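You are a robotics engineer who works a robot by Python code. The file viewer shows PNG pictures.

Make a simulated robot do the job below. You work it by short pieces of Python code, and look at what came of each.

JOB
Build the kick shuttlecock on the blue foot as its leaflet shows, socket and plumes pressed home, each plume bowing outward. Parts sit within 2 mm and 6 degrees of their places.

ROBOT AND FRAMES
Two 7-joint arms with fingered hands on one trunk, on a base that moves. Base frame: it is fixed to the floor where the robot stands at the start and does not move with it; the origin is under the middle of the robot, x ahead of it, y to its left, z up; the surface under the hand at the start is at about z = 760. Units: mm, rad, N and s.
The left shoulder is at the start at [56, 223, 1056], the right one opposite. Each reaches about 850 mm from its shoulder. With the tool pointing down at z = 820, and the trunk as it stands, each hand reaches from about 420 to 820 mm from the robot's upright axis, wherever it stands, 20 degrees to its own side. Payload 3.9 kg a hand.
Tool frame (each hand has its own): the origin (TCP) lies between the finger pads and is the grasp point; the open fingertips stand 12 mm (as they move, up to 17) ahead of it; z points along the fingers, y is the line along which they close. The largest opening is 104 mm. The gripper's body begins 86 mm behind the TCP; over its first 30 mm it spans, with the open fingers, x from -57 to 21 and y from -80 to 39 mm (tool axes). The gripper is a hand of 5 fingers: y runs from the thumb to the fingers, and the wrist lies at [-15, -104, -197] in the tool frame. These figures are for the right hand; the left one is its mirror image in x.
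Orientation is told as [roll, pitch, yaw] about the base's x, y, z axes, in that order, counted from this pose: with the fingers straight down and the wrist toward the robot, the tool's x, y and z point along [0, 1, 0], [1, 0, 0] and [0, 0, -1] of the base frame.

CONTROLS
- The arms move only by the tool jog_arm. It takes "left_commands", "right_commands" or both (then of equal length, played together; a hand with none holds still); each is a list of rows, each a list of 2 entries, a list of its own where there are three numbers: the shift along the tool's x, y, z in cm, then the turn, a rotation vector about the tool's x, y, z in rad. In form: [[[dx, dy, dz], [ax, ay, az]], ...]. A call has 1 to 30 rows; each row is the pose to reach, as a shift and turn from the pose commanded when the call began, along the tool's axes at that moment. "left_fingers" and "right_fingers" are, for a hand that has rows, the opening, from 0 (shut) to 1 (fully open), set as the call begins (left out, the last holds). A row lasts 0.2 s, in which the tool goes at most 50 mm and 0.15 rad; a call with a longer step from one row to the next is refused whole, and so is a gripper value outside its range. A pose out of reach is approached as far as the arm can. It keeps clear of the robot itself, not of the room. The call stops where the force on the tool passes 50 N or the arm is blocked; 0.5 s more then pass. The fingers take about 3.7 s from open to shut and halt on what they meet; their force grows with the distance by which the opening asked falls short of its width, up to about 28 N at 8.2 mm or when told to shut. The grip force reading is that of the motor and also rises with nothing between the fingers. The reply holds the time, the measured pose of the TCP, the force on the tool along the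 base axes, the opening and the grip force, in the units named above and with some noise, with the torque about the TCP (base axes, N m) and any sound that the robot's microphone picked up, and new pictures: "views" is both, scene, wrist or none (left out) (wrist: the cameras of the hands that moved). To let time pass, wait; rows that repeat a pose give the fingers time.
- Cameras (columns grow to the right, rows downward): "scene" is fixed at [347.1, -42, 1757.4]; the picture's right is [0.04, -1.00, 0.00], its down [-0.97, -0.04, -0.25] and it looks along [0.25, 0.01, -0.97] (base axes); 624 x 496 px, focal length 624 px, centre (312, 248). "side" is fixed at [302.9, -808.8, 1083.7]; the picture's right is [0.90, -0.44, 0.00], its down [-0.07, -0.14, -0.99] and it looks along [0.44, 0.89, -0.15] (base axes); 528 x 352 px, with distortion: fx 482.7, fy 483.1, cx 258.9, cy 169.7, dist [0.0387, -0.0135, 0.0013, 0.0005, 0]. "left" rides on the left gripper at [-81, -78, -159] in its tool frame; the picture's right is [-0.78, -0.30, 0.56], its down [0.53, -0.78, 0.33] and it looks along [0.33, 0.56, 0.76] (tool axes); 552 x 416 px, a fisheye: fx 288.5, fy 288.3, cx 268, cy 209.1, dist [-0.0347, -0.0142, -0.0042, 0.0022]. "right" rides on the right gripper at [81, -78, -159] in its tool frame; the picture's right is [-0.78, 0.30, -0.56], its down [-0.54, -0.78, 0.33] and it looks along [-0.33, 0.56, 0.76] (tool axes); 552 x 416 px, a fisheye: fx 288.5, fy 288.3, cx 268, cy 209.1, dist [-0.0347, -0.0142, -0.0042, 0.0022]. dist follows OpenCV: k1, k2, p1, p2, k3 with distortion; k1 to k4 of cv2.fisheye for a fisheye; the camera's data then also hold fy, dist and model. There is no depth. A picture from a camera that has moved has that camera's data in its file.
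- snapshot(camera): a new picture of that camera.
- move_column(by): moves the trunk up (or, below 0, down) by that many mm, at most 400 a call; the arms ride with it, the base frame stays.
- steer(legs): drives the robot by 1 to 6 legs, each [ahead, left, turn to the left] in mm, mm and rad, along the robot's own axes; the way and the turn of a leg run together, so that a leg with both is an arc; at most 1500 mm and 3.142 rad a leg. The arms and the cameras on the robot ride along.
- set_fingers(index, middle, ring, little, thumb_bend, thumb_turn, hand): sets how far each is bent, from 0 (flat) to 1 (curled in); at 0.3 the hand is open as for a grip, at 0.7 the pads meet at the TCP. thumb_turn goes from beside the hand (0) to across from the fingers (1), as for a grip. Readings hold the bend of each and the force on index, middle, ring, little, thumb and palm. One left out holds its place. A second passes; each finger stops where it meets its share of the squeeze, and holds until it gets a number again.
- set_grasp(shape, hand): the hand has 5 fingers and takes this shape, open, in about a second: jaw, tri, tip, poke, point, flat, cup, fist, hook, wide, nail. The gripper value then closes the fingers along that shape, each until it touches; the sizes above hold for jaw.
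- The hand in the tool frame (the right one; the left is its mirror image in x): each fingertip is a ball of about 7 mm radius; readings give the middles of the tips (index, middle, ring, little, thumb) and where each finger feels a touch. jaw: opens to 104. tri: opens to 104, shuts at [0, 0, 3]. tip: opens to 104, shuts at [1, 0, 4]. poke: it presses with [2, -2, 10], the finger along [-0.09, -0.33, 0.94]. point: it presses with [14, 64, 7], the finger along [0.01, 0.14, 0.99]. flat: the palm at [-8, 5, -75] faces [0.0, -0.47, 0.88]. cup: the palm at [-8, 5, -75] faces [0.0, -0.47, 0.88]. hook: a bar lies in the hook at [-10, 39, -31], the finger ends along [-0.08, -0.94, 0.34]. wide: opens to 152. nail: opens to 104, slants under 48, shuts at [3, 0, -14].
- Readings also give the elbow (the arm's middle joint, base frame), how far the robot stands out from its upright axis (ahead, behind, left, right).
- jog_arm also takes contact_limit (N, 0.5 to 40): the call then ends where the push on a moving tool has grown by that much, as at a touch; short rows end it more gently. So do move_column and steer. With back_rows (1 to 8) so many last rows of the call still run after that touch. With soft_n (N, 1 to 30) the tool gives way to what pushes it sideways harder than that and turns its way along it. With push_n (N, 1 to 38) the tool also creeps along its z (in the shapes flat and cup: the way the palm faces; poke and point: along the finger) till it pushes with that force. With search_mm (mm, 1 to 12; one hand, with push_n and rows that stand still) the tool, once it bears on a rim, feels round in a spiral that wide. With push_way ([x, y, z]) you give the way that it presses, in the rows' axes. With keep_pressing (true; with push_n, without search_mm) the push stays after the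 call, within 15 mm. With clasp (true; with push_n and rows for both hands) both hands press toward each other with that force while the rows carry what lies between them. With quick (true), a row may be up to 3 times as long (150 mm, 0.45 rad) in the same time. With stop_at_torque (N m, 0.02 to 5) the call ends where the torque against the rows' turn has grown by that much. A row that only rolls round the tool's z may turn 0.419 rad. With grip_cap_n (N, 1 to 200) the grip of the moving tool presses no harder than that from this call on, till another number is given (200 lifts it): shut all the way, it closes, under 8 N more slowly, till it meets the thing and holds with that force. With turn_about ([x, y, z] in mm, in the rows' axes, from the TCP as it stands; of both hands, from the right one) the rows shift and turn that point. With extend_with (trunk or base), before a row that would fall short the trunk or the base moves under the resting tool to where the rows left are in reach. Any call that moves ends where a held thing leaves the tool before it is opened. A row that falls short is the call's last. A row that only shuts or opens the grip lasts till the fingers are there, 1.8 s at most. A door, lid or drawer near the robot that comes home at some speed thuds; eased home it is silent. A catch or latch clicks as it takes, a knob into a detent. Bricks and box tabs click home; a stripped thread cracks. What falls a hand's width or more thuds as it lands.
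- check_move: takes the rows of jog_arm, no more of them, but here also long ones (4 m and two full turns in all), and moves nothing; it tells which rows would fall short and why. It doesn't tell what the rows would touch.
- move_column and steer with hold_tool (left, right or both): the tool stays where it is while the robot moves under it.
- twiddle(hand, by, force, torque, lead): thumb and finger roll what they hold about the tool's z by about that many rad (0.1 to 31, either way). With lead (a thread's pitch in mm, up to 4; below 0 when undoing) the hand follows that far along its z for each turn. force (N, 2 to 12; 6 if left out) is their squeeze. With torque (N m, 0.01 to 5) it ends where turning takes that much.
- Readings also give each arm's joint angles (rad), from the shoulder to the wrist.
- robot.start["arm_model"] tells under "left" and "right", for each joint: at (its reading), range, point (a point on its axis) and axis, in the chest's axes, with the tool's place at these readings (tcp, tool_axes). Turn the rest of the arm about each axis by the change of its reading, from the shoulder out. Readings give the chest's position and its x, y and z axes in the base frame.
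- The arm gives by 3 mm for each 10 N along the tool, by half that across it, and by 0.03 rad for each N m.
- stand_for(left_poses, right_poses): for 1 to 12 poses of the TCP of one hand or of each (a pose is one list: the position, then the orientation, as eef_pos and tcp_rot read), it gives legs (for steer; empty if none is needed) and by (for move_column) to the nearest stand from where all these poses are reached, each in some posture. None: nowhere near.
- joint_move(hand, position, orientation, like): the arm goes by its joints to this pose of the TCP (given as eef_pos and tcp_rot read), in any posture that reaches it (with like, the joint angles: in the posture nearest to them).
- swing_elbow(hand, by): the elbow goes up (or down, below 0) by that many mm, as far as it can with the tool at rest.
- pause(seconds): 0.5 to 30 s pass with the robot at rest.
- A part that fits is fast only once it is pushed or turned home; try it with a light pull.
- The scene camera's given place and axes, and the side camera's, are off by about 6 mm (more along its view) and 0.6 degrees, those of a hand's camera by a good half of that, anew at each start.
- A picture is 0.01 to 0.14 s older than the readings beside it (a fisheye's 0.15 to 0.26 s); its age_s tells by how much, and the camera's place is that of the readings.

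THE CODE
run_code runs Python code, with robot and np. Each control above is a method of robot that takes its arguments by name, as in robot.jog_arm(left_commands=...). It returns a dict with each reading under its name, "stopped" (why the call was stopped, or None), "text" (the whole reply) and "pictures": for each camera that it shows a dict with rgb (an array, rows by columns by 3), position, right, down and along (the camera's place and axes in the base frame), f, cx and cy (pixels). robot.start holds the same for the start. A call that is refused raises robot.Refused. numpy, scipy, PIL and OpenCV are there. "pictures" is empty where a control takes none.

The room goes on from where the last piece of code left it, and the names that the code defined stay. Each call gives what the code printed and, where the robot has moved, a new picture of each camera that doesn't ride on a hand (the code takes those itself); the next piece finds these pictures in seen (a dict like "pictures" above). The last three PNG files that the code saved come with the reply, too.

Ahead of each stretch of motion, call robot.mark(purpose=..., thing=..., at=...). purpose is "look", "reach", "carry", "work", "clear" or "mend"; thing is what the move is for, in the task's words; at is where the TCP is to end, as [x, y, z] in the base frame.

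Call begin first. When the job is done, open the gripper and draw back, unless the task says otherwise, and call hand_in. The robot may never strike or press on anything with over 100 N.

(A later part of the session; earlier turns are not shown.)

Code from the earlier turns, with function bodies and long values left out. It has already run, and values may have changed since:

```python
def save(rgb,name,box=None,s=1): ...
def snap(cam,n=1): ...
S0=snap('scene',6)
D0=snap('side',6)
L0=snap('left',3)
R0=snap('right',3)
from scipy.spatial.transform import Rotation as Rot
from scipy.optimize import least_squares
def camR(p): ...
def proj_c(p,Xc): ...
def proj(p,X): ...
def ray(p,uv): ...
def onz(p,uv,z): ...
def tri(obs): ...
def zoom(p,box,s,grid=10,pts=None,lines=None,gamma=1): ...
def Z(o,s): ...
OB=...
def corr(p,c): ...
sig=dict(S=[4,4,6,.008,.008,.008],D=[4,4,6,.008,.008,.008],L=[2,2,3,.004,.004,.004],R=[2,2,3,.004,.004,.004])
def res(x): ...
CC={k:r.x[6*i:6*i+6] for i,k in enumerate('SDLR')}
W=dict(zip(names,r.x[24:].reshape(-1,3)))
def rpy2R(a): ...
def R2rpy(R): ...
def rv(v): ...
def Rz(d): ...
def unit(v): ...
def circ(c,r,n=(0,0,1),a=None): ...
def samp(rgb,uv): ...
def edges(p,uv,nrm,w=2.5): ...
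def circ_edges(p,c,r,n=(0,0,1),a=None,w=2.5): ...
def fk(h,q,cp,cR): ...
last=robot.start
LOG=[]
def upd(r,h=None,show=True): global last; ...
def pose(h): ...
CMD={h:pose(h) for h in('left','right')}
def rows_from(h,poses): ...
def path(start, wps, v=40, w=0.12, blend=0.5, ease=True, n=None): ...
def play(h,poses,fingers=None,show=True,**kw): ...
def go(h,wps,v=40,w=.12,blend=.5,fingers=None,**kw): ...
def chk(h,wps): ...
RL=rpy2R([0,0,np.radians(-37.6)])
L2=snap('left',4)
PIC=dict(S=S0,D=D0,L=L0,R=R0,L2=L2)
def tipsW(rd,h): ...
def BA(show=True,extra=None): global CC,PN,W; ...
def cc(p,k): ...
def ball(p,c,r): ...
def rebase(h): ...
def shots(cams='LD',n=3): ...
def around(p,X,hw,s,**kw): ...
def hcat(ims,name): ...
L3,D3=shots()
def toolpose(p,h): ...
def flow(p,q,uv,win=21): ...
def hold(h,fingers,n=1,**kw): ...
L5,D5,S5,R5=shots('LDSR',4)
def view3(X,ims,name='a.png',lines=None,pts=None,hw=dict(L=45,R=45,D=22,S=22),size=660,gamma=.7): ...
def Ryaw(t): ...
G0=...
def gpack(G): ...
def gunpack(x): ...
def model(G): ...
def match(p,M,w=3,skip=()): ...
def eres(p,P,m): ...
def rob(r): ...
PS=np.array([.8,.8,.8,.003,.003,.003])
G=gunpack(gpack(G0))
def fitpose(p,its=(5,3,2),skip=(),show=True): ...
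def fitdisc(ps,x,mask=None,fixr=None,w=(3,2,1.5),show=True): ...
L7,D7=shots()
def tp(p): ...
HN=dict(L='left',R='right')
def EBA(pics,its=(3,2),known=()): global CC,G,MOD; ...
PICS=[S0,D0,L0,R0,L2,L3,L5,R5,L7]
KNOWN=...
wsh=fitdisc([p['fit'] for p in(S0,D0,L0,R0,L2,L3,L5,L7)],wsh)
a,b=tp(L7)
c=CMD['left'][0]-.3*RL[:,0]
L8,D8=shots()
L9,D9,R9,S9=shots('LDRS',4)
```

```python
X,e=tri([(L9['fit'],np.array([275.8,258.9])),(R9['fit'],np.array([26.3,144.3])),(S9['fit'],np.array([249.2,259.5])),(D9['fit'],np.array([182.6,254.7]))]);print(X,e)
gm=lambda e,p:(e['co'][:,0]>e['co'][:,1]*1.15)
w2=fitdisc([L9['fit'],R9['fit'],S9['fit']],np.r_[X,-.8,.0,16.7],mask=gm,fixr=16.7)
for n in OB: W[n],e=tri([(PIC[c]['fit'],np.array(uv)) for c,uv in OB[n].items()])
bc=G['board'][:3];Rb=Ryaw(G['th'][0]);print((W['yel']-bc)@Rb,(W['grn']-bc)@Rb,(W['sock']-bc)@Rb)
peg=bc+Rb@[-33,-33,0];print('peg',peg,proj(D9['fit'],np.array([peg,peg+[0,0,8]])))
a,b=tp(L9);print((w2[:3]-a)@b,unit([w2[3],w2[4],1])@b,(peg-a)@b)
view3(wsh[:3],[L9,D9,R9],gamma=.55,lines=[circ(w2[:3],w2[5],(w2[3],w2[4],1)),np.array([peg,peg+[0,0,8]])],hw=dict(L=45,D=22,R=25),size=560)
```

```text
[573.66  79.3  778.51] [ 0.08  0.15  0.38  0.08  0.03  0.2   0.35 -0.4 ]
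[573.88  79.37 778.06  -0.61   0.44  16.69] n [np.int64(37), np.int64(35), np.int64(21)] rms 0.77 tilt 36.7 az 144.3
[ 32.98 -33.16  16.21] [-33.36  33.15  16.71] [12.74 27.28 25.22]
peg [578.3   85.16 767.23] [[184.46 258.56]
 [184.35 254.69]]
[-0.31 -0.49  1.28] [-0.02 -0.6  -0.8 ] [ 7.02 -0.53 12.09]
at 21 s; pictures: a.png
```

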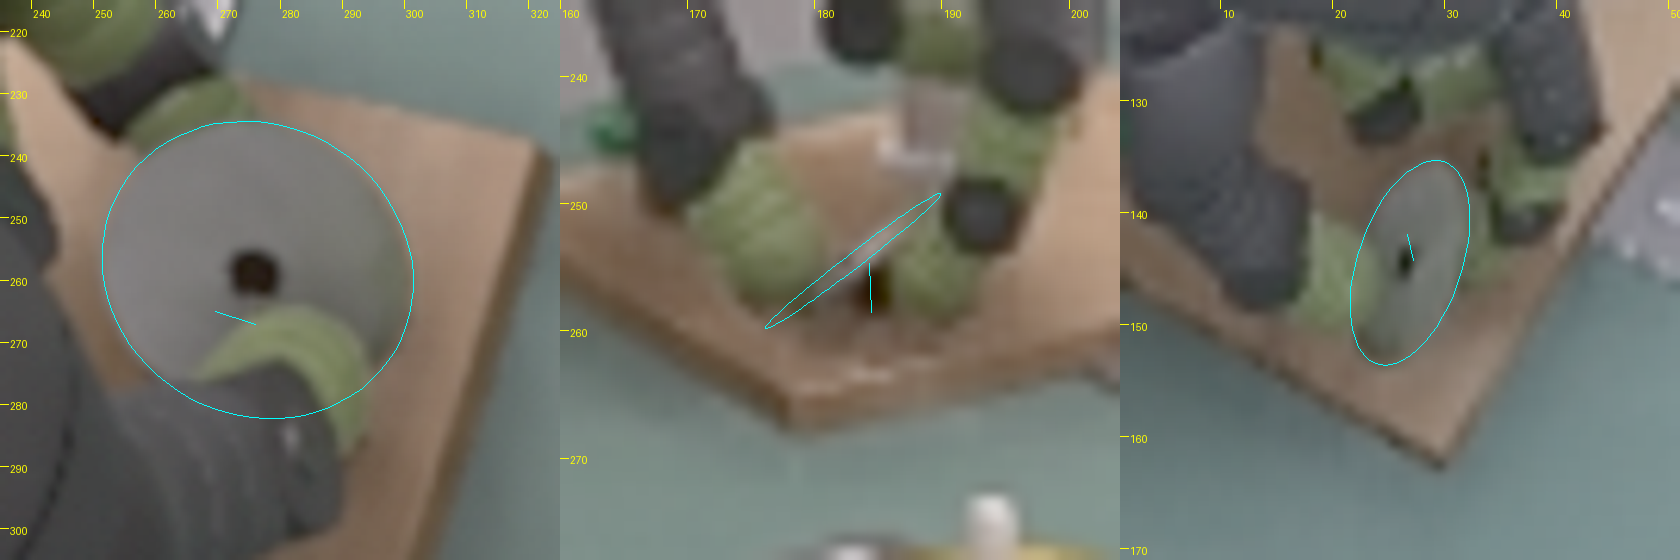

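```python
a,b=tp(L9);CMD['left']=(a,RL)
robot.mark(purpose='mend',thing='washer',at=(a+[0,0,1.2]).tolist())
r=play('left',[(a+[0,0,z],RL) for z in(.4,.8,1.2,1.2,1.2,1.2)],fingers=.42)
L10,D10,R10,S10=shots('LDRS',4);fitpose(L10,skip=('foot',));fitpose(D10);fitpose(R10,skip=('foot',));fitpose(S10);print(tp(L10)[0])
view3(wsh[:3],[L10,D10,R10],gamma=.55,hw=dict(L=55,D=25,R=25),size=560)
```

```text
t 22.8 stopped: None | [('left_mean force', [-0.03, -0.24, -0.12]), ('right_mean force', [0.14, 0.28, -0.06]), ("left joints allow a turn about the tool's z of", [1.92, -2.967])]
left pos [574.4, 79.1, 780.1] rot [-0.006, -0.001, -0.658] F [-0.7, -0.6, -0.1] T [0.01, -0.02, 0.01] w 42.9 gf 0.1 ff [0.0, 0.1, 0.0, 0.0, 0.1, 0.0]
   tips [[-0.1, 28.5, 3.7], [8.0, -4.2, -47.1], [24.9, -6.9, -55.3], [35.9, -8.3, -62.0], [0.6, -29.8, 3.3]] bend [0.53, 0.93, 0.95, 0.96, 0.53, 1.0] q [1.204, 0.565, -1.063, 1.662, 0.963, -1.171, 0.295]
fit L 158 med px 0.11 [-0.31  0.88 -1.35] [-0.02  0.12  0.03]
fit R 172 med px 0.1 [-0.01 -0.08 -1.38] [-0.06 -0.08  0.12]
[574.05  79.27 780.67]
at 23 s; pictures: scene, side, a.png
```

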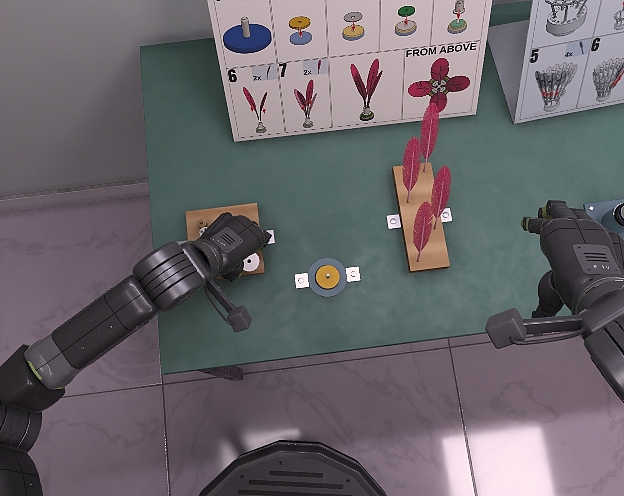

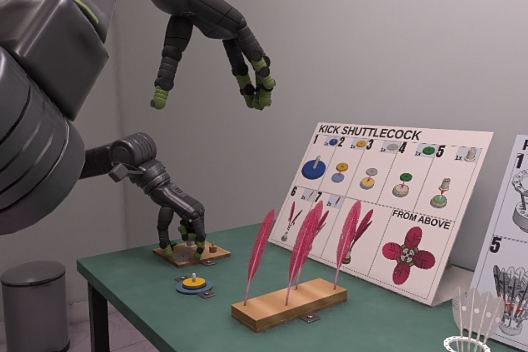

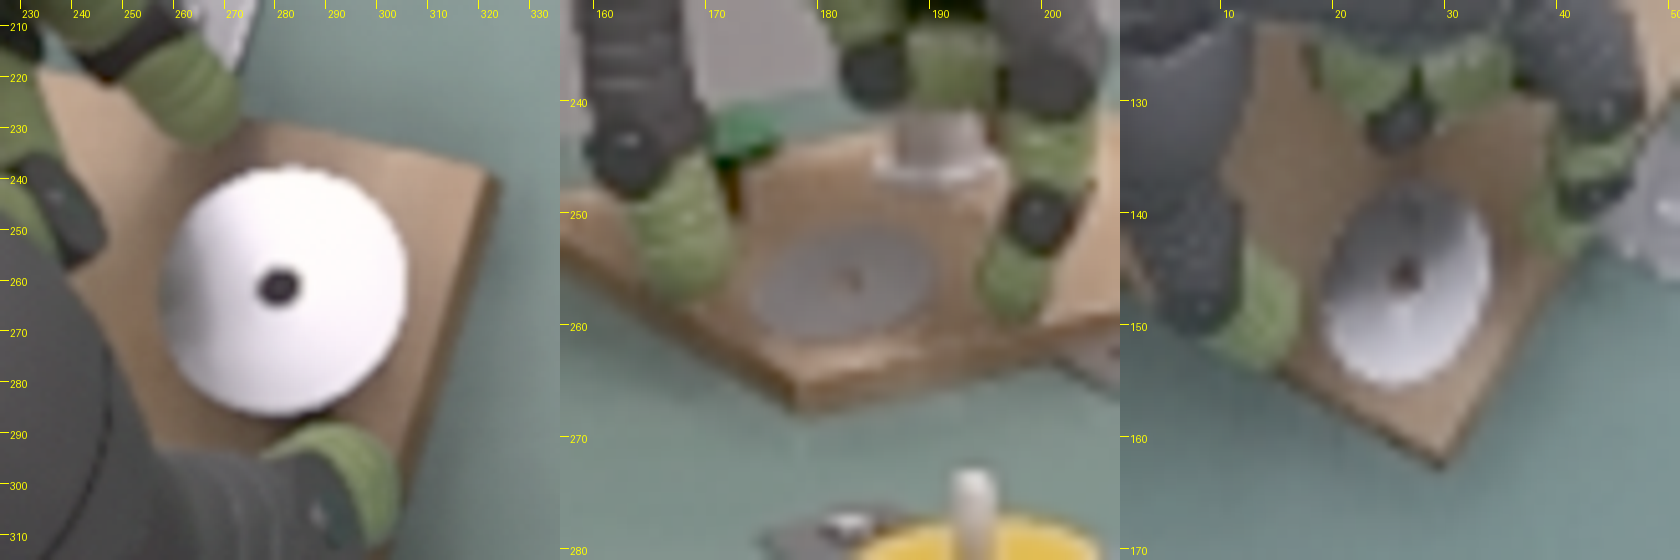

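```python
w3=fitdisc([L10['fit'],R10['fit'],D10['fit']],wsh,mask=gm)
a,b=tp(L10);n=unit([w3[3],w3[4],1]);print((w3[:3]-a)@b,n@b,(peg-a)@b)
T=a+np.array([[-.4,28.4,3.7],[.2,-29.6,3.1]])@b.T;print(T,(T-w3[:3])@n)
def sph(c,r,p): return circ(c,r,c-p['position'])
ims=[]
for p,hw in((L10['fit'],55),(D10['fit'],24)):
    ims.append(around(p,w3[:3],hw,820/2/hw,gamma=.55,lines=[proj(p,circ(w3[:3],w3[5],n)),ball(p,T[0],6.5),ball(p,T[1],7.5)]))
hcat(ims,'a.png')
for rd in LOG: print(rd['left_grip_width'],rd['left_fingertips'][0],rd['left_fingertips'][4])
```

```text
[572.33  79.56 774.55  -0.27  -0.27  16.58] n [np.int64(60), np.int64(52), np.int64(53)] rms 0.87 tilt 20.8 az -135.5
[-0.8  -1.54  6.12] [-0.36 -0.05 -0.93] [ 7.33 -0.24 13.4 ]
[[596.28  61.59 776.97]
 [550.73  97.5  777.57]] [0.68 3.82]
103.2 [-1.3, 58.2, 2.7] [0.0, -59.1, 2.1]
51.3 [-1.2, 33.2, 3.4] [-0.3, -33.9, 3.7]
51.3 [-1.2, 33.2, 3.4] [-0.3, -33.9, 3.7]
33.2 [0.1, 23.2, 3.5] [-0.5, -24.2, 2.7]
33.1 [0.1, 23.2, 3.5] [-0.5, -24.2, 2.7]
32.5 [0.1, 23.2, 3.5] [1.3, -23.8, 3.1]
43.3 [0.1, 28.2, 4.8] [0.0, -29.6, 2.6]
45.8 [-0.2, 29.5, 4.0] [0.1, -31.1, 3.3]
46.4 [-0.2, 29.5, 4.0] [0.1, -32.7, 2.9]
20.9 [-1.3, 12.8, 1.8] [-1.3, -12.3, 0.3]
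42.9 [-0.1, 28.5, 3.7] [0.6, -29.8, 3.3]
at 23 s; pictures: a.png
```

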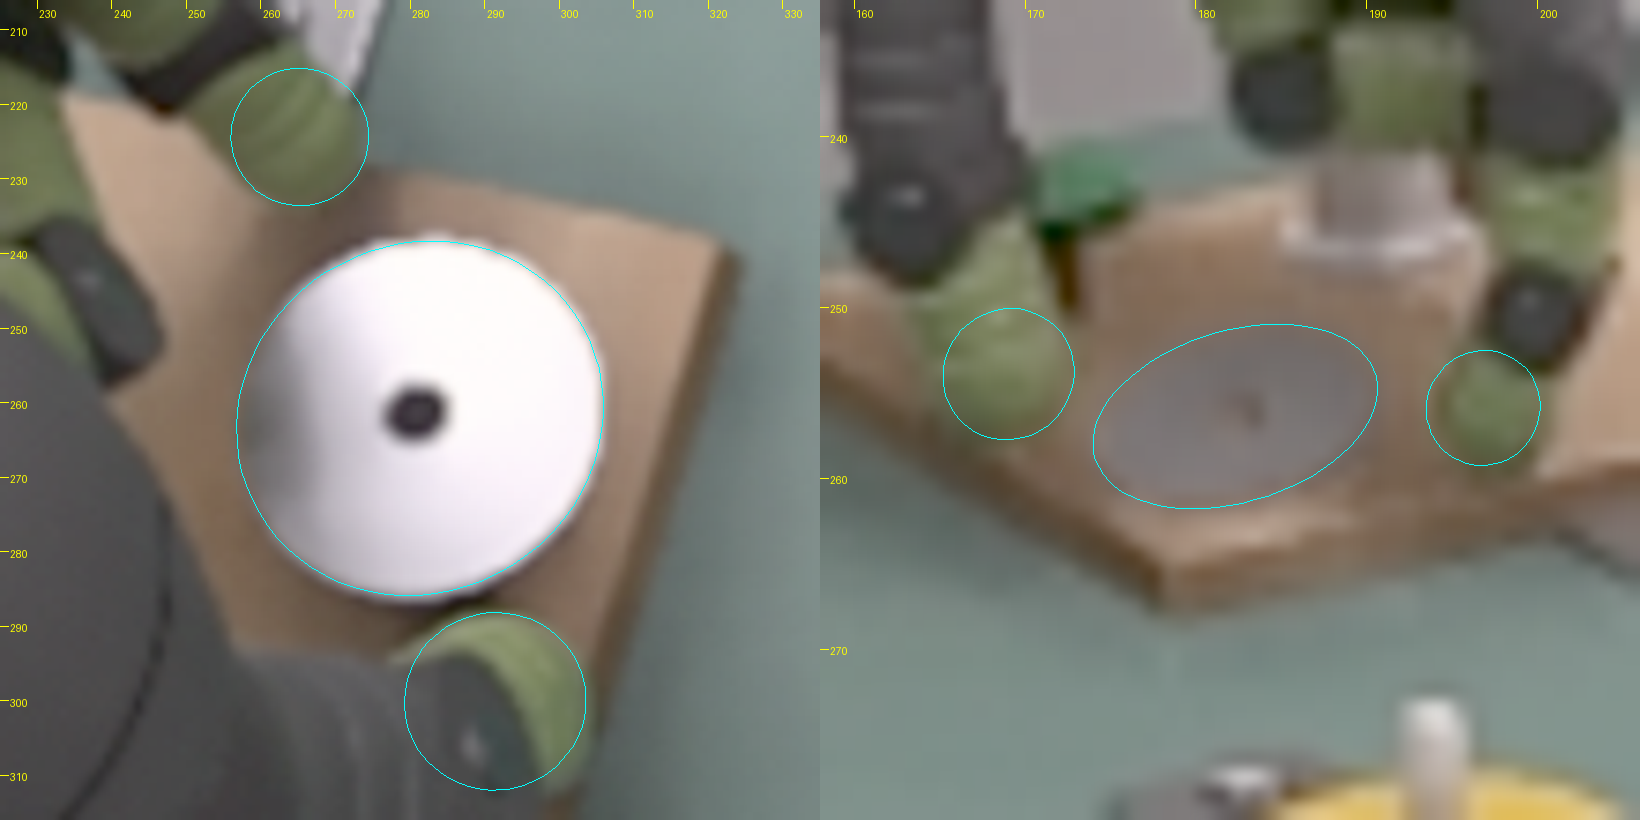

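```python
RW=rpy2R([0,0,np.radians(-48)])
up=unit([-w3[3],-w3[4],0]);tgt=np.r_[w3[:2],780.05]+2.8*up
CMD['left']=(a,RL)
robot.mark(purpose='mend',thing='washer',at=tgt.tolist())
r=go('left',[(tgt,RW)],v=5,w=.08,blend=.3,fingers=.36)
L11,D11=shots('LD',3);fitpose(L11,skip=('foot',));fitpose(D11)
w3=fitdisc([L11['fit'],D11['fit']],w3,mask=gm,fixr=16.6)
a,b=tp(L11);n=unit([w3[3],w3[4],1]);print(a,tgt,(w3[:3]-a)@b,n@b,(peg-a)@b)
T=a+np.array(last['left_fingertips'])[[0,4]]@b.T;print(T,(T-w3[:3])@n)
ims=[]
for p,hw in((L11['fit'],55),(D11['fit'],24)):
    ims.append(around(p,w3[:3],hw,820/2/hw,gamma=.55,lines=[proj(p,circ(w3[:3],w3[5],n)),ball(p,T[0],6.5),ball(p,T[1],7.5)]))
hcat(ims,'a.png')
```

```text
t 24.1 stopped: None | [('left_touch', [None, None, None, None, [-4.4, -29.6, 12.3]]), ("left joints allow a turn about the tool's z of", [1.745, -3.142])]
left pos [573.8, 82.0, 780.5] rot [-0.003, -0.005, -0.834] F [0.0, -0.5, 0.6] T [0.01, -0.01, 0.0] w 39.1 gf 0.1 ff [0.0, 0.0, 0.0, 0.0, 0.5, 0.0]
   tips [[-0.1, 26.4, 3.2], [9.2, -3.4, -47.1], [24.9, -6.9, -55.3], [36.0, -7.7, -61.0], [0.2, -26.0, 2.9]] bend [0.55, 0.93, 0.95, 0.96, 0.55, 1.0] q [1.213, 0.576, -1.054, 1.607, 1.119, -1.129, 0.037]
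fit L 169 med px 0.18 [-1.04  1.06 -0.13] [-0.1  -0.17 -0.25]
[572.49  79.51 774.03  -0.27  -0.26  16.61] n [np.int64(51), np.int64(44)] rms 0.92 tilt 20.8 az -136.0
[573.89  81.76 779.83] [574.33  81.52 780.05] [-2.53  0.69  5.81] [-0.36  0.02 -0.93] [ 5.6   0.38 12.58]
[[591.58  62.15 776.78]
 [556.54 101.11 776.78]] [1.97 1.32]
at 24 s; pictures: scene, side, a.png
```

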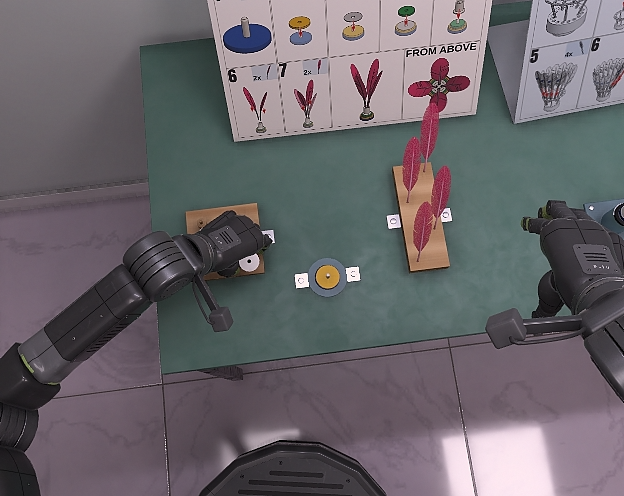

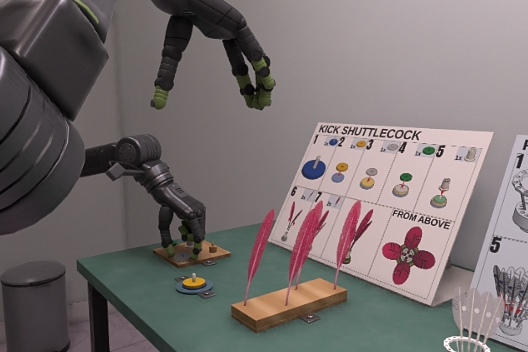

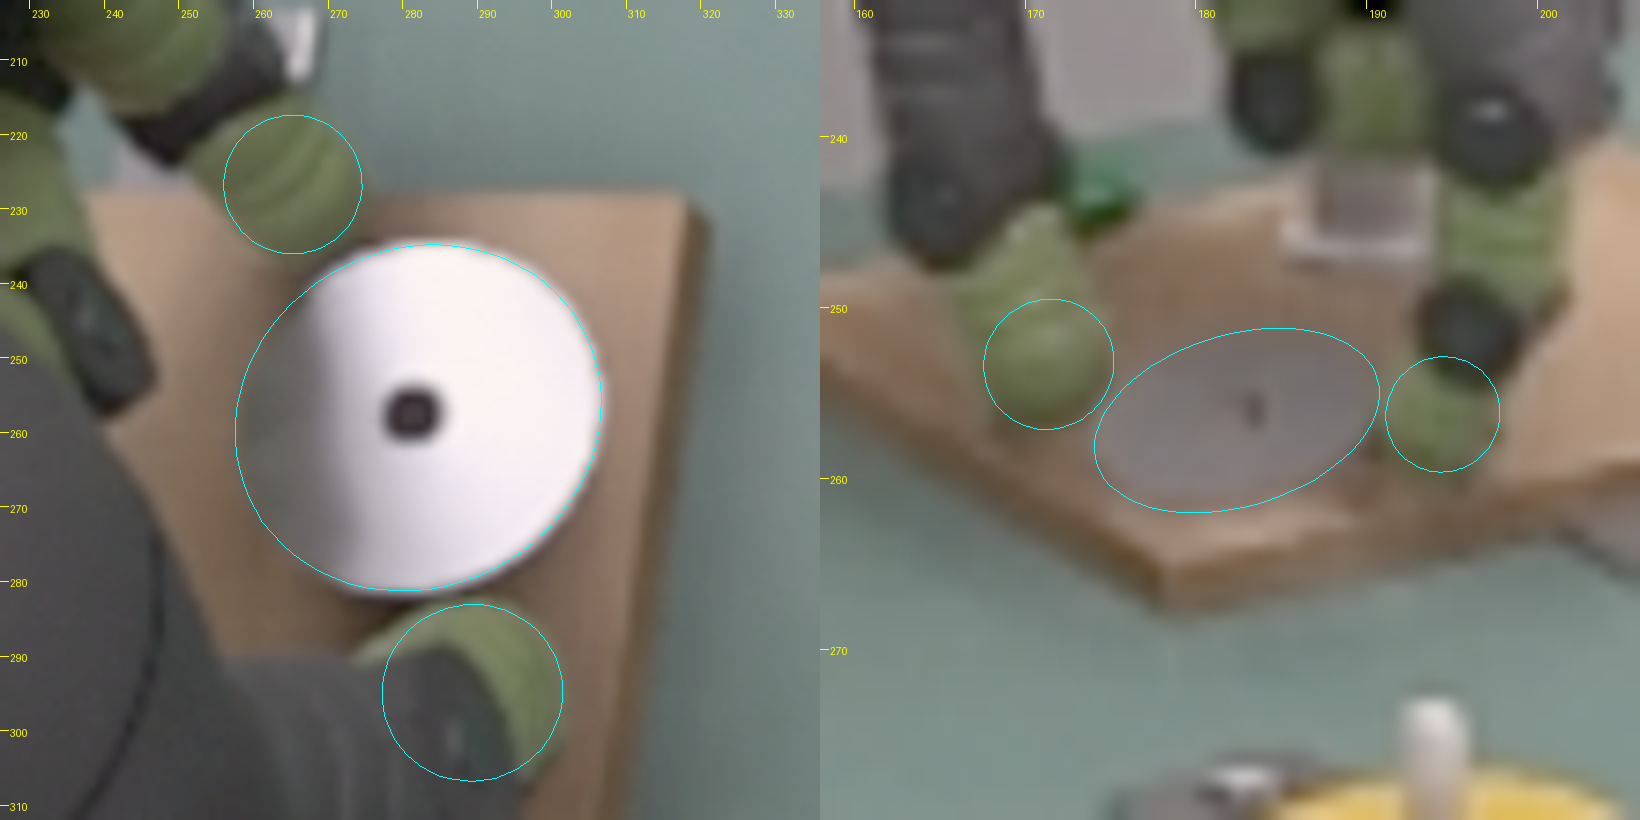

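```python
c=CMD['left'][0]+[0,0,.2]+.3*RW[:,1]
r=play('left',[(c,RW)]*4,fingers=.26,grip_cap_n=5)
L12,D12=shots('LD',3);fitpose(L12,skip=('foot',));fitpose(D12)
w4=fitdisc([L12['fit'],D12['fit']],w3,mask=gm,fixr=16.6)
a,b=tp(L12);n=unit([w4[3],w4[4],1]);print(a,(w4[:3]-a)@b,n@b)
T=a+np.array(last['left_fingertips'])[[0,4]]@b.T;print(T,(T-w4[:3])@n)
view3(w4[:3],[L12,D12],gamma=.55,lines=[circ(w4[:3],w4[5],n)])
```

```text
t 25.8 stopped: None | [('left_mean force', [0.0, 0.07, 0.47]), ('left_touch', [[-1.9, 18.0, 10.7], None, None, None, None]), ('right_mean force', [-0.02, -0.08, -0.3]), ("left joints allow a turn about the tool's z of", [1.745, -3.142])]
left pos [574.7, 81.2, 780.3] rot [-0.003, -0.006, -0.834] F [-0.3, -0.5, 0.7] T [-0.03, -0.02, 0.01] w 23.7 gf 0.0 ff [0.4, 0.0, 0.1, 0.1, 0.1, 0.1]
   tips [[-1.4, 17.5, 3.3], [9.2, -3.6, -51.9], [25.1, -7.2, -60.0], [37.4, -6.3, -65.7], [0.0, -19.2, 2.5]] bend [0.61, 0.96, 0.98, 0.99, 0.61, 1.0] q [1.213, 0.574, -1.054, 1.602, 1.119, -1.129, 0.035]
fit L 170 med px 0.19 [-0.42 -0.62 -0.6 ] [-0.01  0.04 -0.02]
[572.74  76.62 772.15  -0.18  -0.54  16.59] n [np.int64(26), np.int64(32)] rms 1.64 tilt 29.7 az -108.1
[574.51  81.36 779.91] [-4.46  2.3   7.79] [-0.43  0.25 -0.87]
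[[585.17  67.39 776.7 ]
 [561.67  95.62 777.32]] [ 6.38 -2.75]
at 26 s; pictures: scene, side, a.png
```

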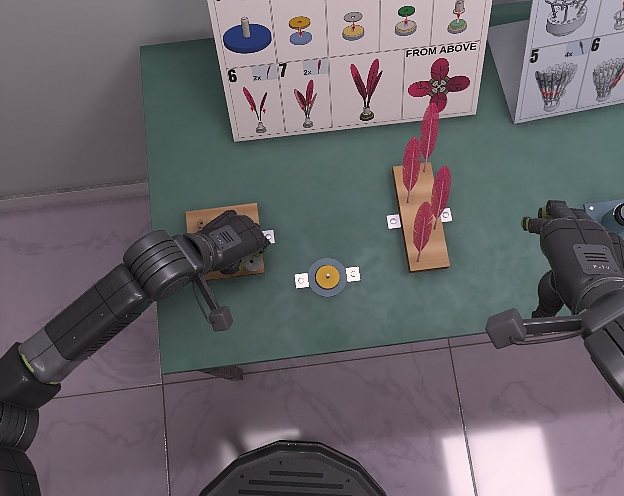

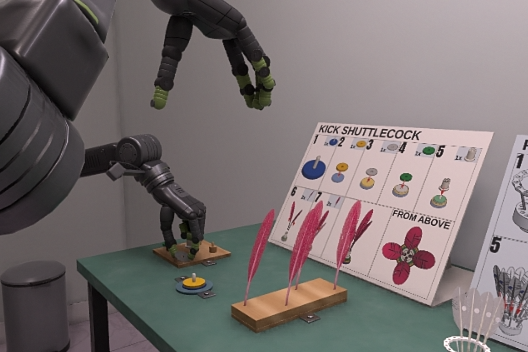

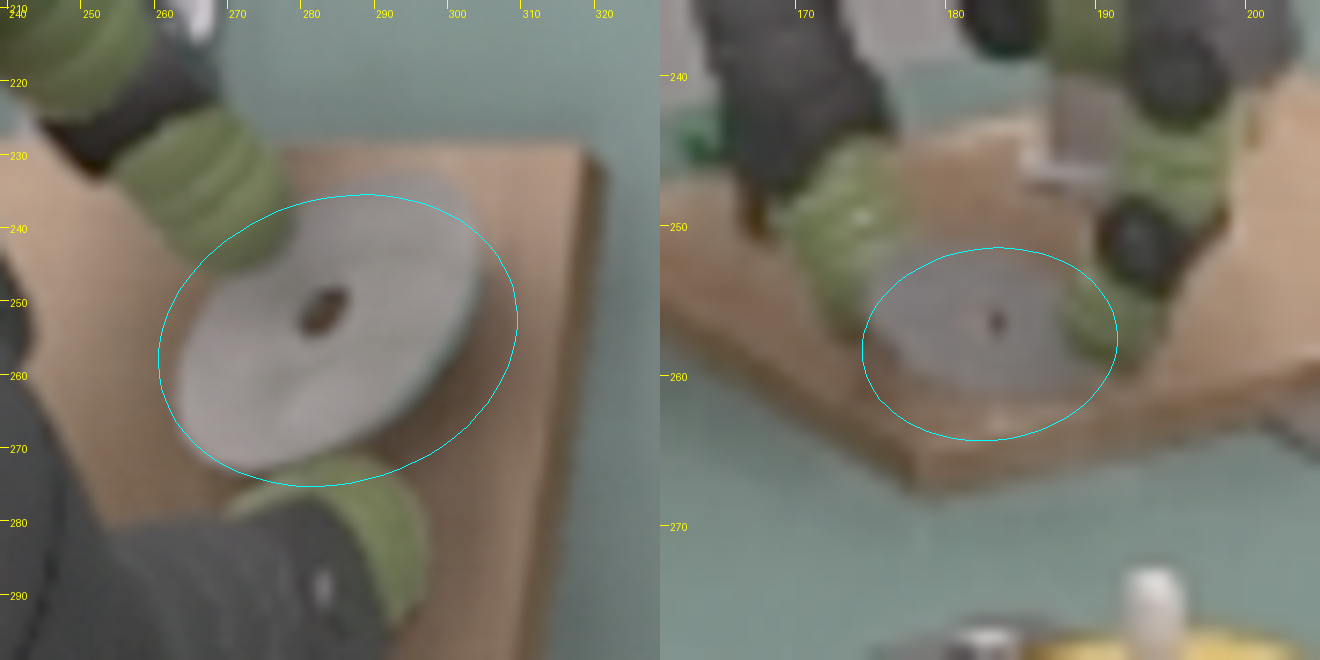

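```python
L13,D13,R13,S13=shots('LDRS',4);fitpose(L13,skip=('foot',));fitpose(D13);fitpose(R13,skip=('foot',));fitpose(S13)
X,e=tri([(L13['fit'],np.array([283.2,251.6])),(D13['fit'],np.array([182.8,256.2]))]);print(X,e)
w4=fitdisc([L13['fit'],R13['fit'],S13['fit'],D13['fit']],np.r_[X,.1,-.45,16.7],mask=gm,fixr=16.6)
a,b=tp(L13);n=unit([w4[3],w4[4],1]);print(a,(w4[:3]-a)@b,n@b,(peg-a)@b,'peg clear',(peg+[0,0,8]-w4[:3])@n)
T=a+np.array(last['left_fingertips'])[[0,4]]@b.T;print(T,(T-w4[:3])@n,np.linalg.norm(np.cross(T-w4[:3],n),axis=1))
view3(w4[:3],[L13,D13,R13],gamma=.55,lines=[circ(w4[:3],w4[5],n),np.array([peg,peg+[0,0,8]])],hw=dict(L=45,D=22,R=25),size=560)
zoom(L0,(270,300,335,370),12,gamma=.5).save('b.png')
zoom(D0,(140,40,290,125),10,gamma=.6).save('c.png')
```

```text
fit L 170 med px 0.19 [-0.42 -0.6  -0.61] [-0.01  0.04 -0.02]
fit R 178 med px 0.11 [-0.11 -0.16 -1.53] [-0.06 -0.07  0.12]
[572.02  75.34 776.07] [ 0.  0.  0. -0.]
[571.82  75.55 775.83   0.28  -0.4   16.6 ] n [np.int64(41), np.int64(41), np.int64(25), np.int64(37)] rms 1.1 tilt 26.2 az -55.1
[574.5   81.37 779.92] [-5.87  2.52  4.12] [-0.06  0.44 -0.89] [ 5.4  -0.34 12.67] peg clear -2.381371438898904
[[585.16  67.4  776.71]
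 [561.67  95.63 777.33]] [ 7.11 -8.5 ] [13.95 20.9 ]
at 26 s; pictures: a.png, b.png, c.png
```

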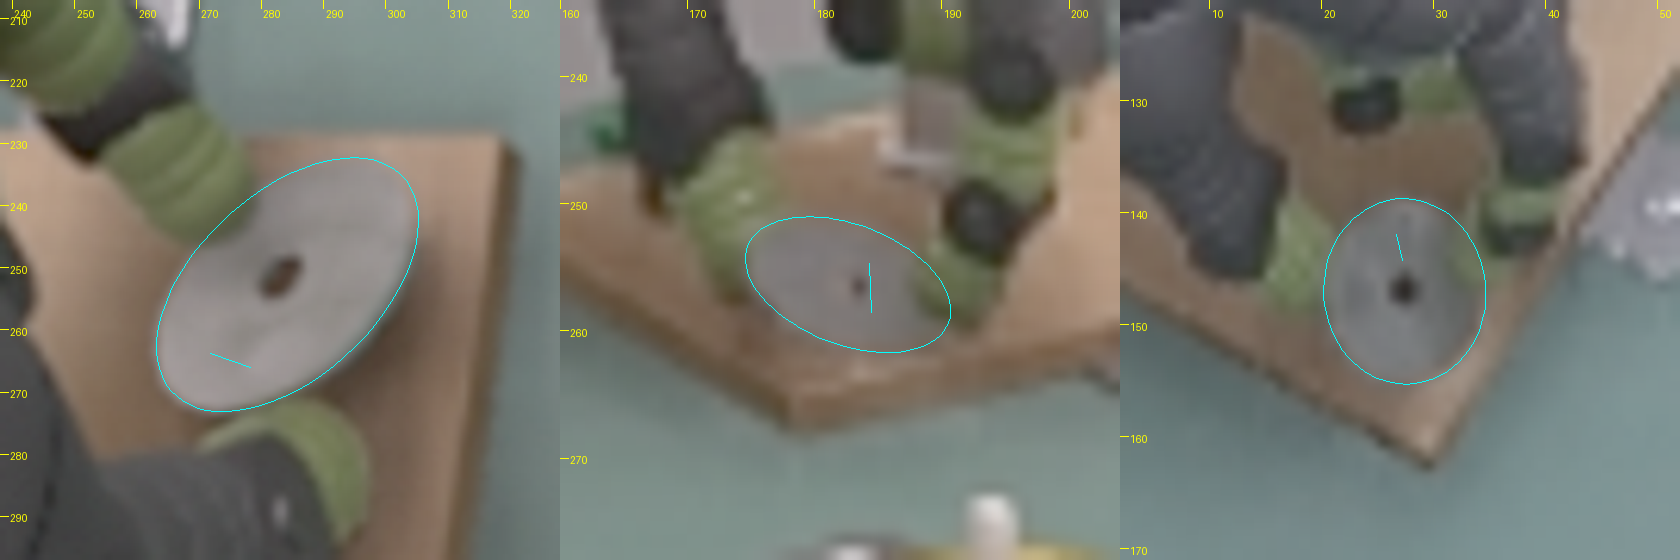

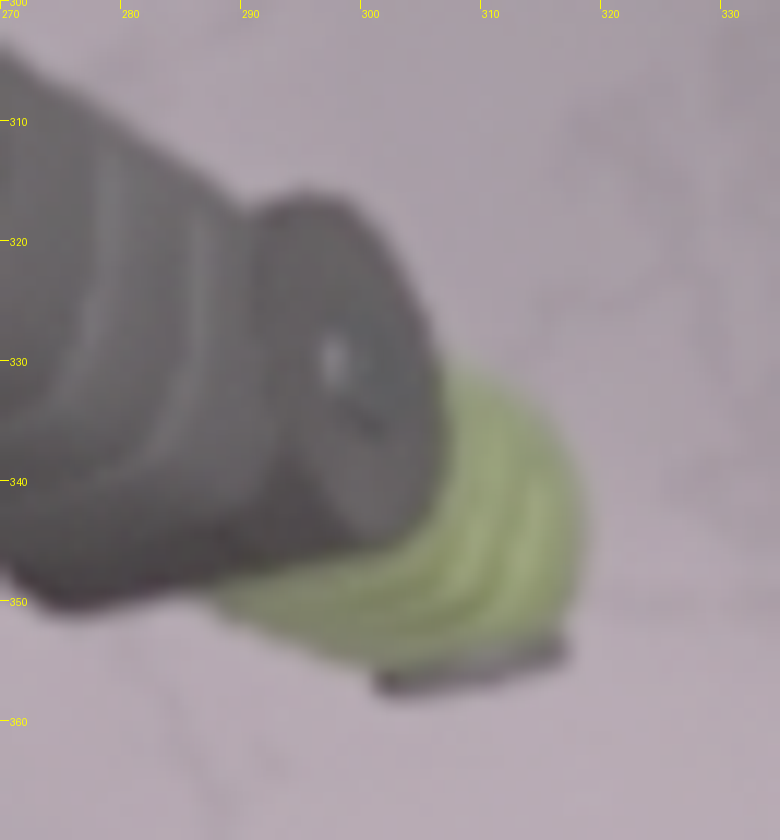

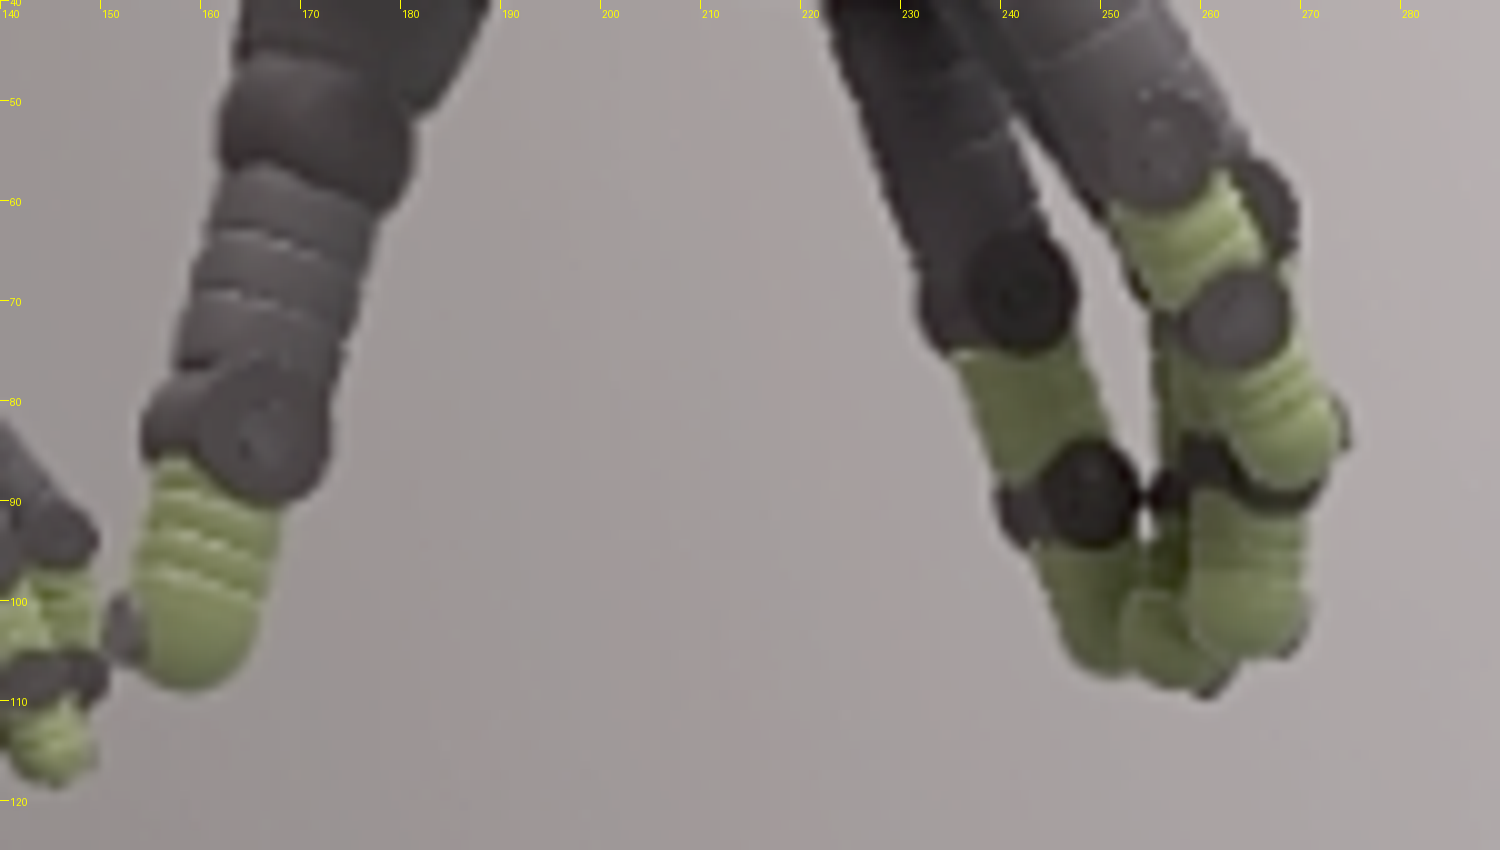

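```python
c=CMD['left'][0].copy()
robot.mark(purpose='mend',thing='washer',at=(c+[0,0,10]).tolist())
r=play('left',[(c+[0,0,z],RW) for z in(.4,.8,1.2,1.6,2.5,6,9,10)],fingers=.5,show=False)
r=upd(robot.set_grasp(shape='nail',hand='left'),'left')
L14,D14,R14,S14=shots('LDRS',3);fitpose(L14,skip=('foot',));fitpose(D14);fitpose(R14,skip=('foot',));fitpose(S14)
w5=fitdisc([L14['fit'],R14['fit'],S14['fit'],D14['fit']],np.r_[571,76.7,773.6,-.22,-.24,16.6],mask=gm,fixr=16.6,w=(5,3,2,1.5))
view3(w5[:3],[L14,D14,R14],gamma=.55,lines=[circ(w5[:3],w5[5],(w5[3],w5[4],1))],hw=dict(L=70,D=40,R=25),size=560)
```

```text
t 29.3 stopped: None | []
left pos [574.1, 82.0, 790.8] rot [-0.003, -0.005, -0.834] F [-0.8, 0.3, -1.0] T [-0.02, 0.0, -0.01] w 90.4 gf 0.1 ff [0.0, 0.0, 0.0, 0.0, 0.0, 0.1]
   tips [[-0.1, 58.2, 1.5], [9.0, -4.0, -46.5], [24.7, -6.8, -54.8], [35.7, -8.2, -61.9], [-0.1, -58.7, 1.7]] bend [0.32, 0.93, 0.95, 0.96, 0.34, 0.98] q [1.229, 0.576, -1.047, 1.611, 1.129, -1.148, 0.042]
fit L 179 med px 0.11 [ 0.81 -0.12  1.23] [ 0.08 -0.03  0.02]
fit R 166 med px 0.11 [-0.42 -0.04 -1.43] [-0.05 -0.05  0.12]
[570.82  75.79 773.66  -0.17  -0.27  16.59] n [np.int64(60), np.int64(60), np.int64(42), np.int64(47)] rms 0.7 tilt 17.9 az -122.5
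at 31 s; pictures: scene, side, a.png
```

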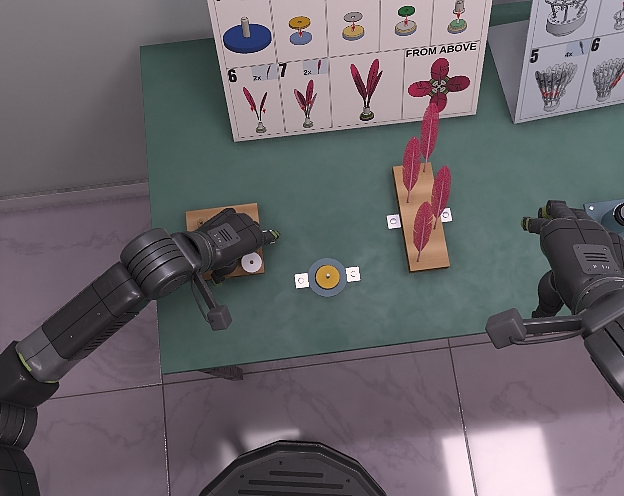

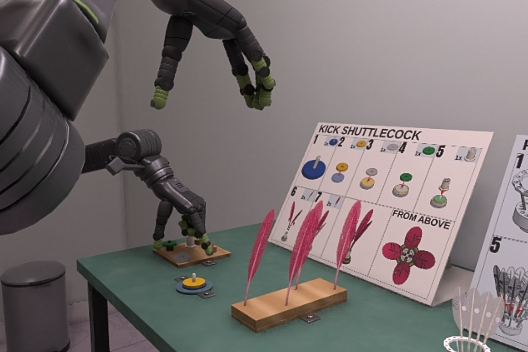

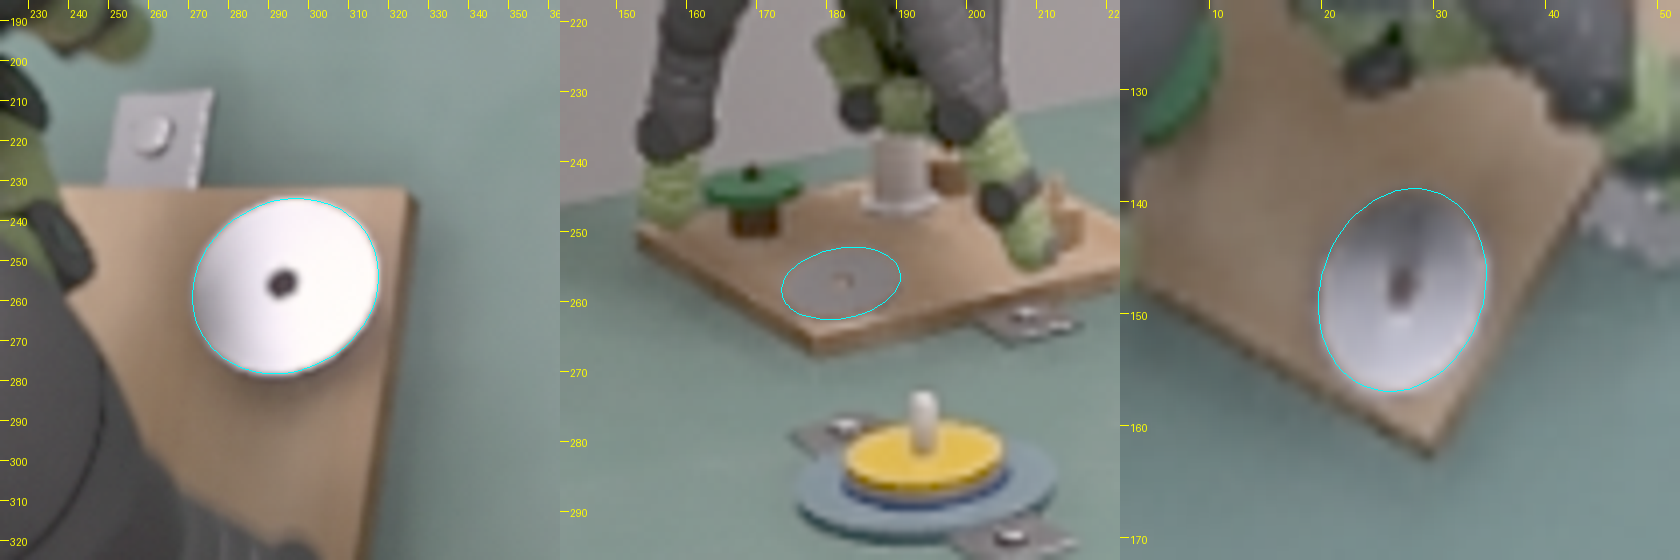

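```python
def frame(z,y):
    z=unit(z);y=unit(np.array(y)-z*(z@y));return np.c_[np.cross(y,z),y,z]
n=unit([w5[3],w5[4],1]);yv=unit(np.cross([0,0,1],n));RN=frame(-n,yv);print(R2rpy(RN))
tgt=w5[:3]+14*n+1.5*RN[:,0]
CMD['left']=(tp(L14)[0],RW)
robot.mark(purpose='mend',thing='washer',at=w5[:3].tolist())
r=play('left',path(CMD['left'],[(tgt,RN)],v=5,w=.06,blend=.4),fingers=.42)
L15,D15,R15=shots('LDR',4);fitpose(L15,skip=('foot',));fitpose(D15);fitpose(R15,skip=('foot',))
a,b=tp(L15);print(a,tgt,(w5[:3]-a)@b,n@b)
T=a+np.array(last['left_fingertips'])[[0,4]]@b.T;print(T,(T-w5[:3])@n)
def wview(Lp,Dp,w,T):
    ims=[]
    for p,hw in((Lp['fit'],55),(Dp['fit'],28)):
        ims.append(around(p,w[:3]+[0,0,6],hw,820/2/hw,gamma=.55,lines=[proj(p,circ(w[:3],w[5],(w[3],w[4],1))),ball(p,T[0],6.5),ball(p,T[1],7.5)]))
    hcat(ims,'a.png')
wview(L15,D15,w5,T)
```

```text
[ 0.31  0.   -0.57]
t 33.2 stopped: None | [("left joints allow a turn about the tool's z of", [3.142, -2.618])]
left pos [568.9, 72.9, 787.0] rot [0.31, -0.004, -0.567] F [0.2, 0.4, 0.0] T [-0.02, 0.02, -0.02] w 44.2 gf 0.0 ff [0.0, 0.1, 0.0, 0.0, 0.0, 0.1]
   tips [[-1.3, 28.9, -14.8], [9.0, -4.0, -46.5], [24.7, -6.8, -54.8], [35.6, -8.1, -60.1], [-0.5, -29.6, -15.3]] bend [0.62, 0.93, 0.95, 0.96, 0.41, 1.0] q [1.244, 0.483, -1.185, 1.789, 0.585, -1.388, 0.497]
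fit L 134 med px 0.16 [-1.29  0.6  -0.52] [ 0.58  0.44 -0.14]
fit R 172 med px 0.11 [-0.19 -0.83 -1.67] [-0.15 -0.05  0.1 ]
[569.64  72.55 787.17] [569.27  73.36 787.45] [-0.78 -0.86 13.89] [-0.01  0.01 -1.  ]
[[590.75  52.14 801.1 ]
 [542.04  84.54 801.47]] [28.94 28.95]
at 33 s; pictures: scene, side, a.png
```

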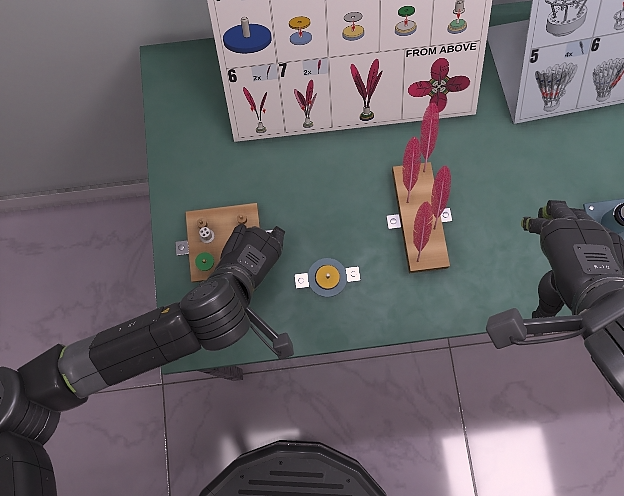

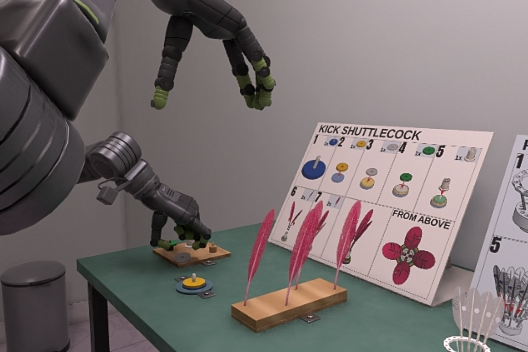

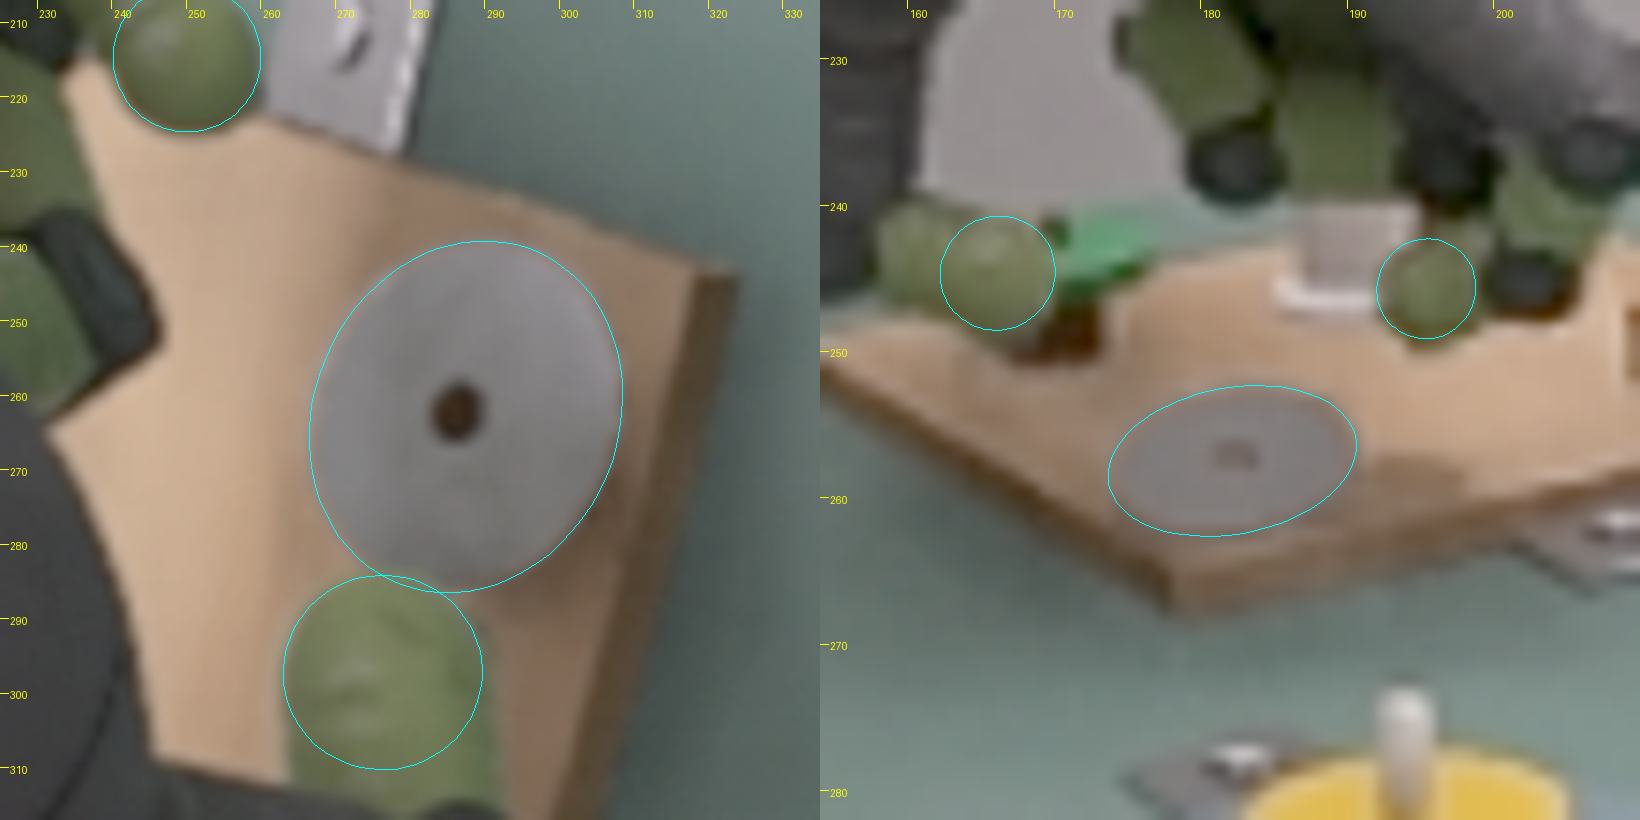

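```python
tgt=w5[:3]-RN@[-1.4,-.3,-9.7]
cur=(tp(L15)[0]+CMD['left'][0])/2
CMD['left']=(cur,RN)
r=play('left',[(cur+(tgt-cur)*t,RN) for t in(.15,.35,.55,.75,.88,.96,1)],contact_limit=1.5)
L16,D16,R16=shots('LDR',4);fitpose(L16,skip=('foot',));fitpose(D16);fitpose(R16,skip=('foot',))
w6=fitdisc([L16['fit'],R16['fit'],D16['fit']],w5,mask=gm,fixr=16.6);n=unit([w6[3],w6[4],1])
a,b=tp(L16);print(a,tgt,(w6[:3]-a)@b,n@b)
T=a+np.array(last['left_fingertips'])[[0,4]]@b.T;print(T,(T-w6[:3])@n)
wview(L16,D16,w6,T)
zoom(L16['fit'],(100,0,552,416),2.5,50,pts=L16['m'][1]).save('b.png')
```

```text
t 35.2 stopped: None | [("left joints allow a turn about the tool's z of", [2.618, -1.222])]
left pos [573.0, 81.1, 766.5] rot [0.312, -0.002, -0.565] F [0.0, -0.1, 0.4] T [-0.02, 0.05, 0.03] w 44.2 gf 0.0 ff [0.0, 0.1, 0.1, 0.0, 0.0, 0.1]
   tips [[-1.3, 28.9, -14.8], [9.0, -4.0, -46.5], [24.7, -6.8, -54.8], [35.6, -8.1, -60.1], [-0.5, -29.6, -15.3]] bend [0.62, 0.93, 0.95, 0.96, 0.41, 1.0] q [1.22, 0.499, -1.213, 1.761, 0.562, -1.326, 0.499]
fit L 106 med px 0.19 [-0.28  1.11 -0.29] [ 0.04  0.09 -0.08]
fit R 180 med px 0.1 [-0.26 -0.24 -1.36] [-0.09 -0.06  0.11]
[570.89  75.84 773.75  -0.16  -0.24  16.58] n [np.int64(52), np.int64(24), np.int64(46)] rms 1.07 tilt 16.2 az -122.9
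[573.04  79.16 764.99] [573.39  79.27 764.86] [-1.11  0.01 -9.55] [ 0.03  0.   -1.  ]
[[594.27  58.8  778.79]
 [545.3   90.8  779.32]] [5.29 5.72]
at 35 s; pictures: scene, side, a.png, b.png
```

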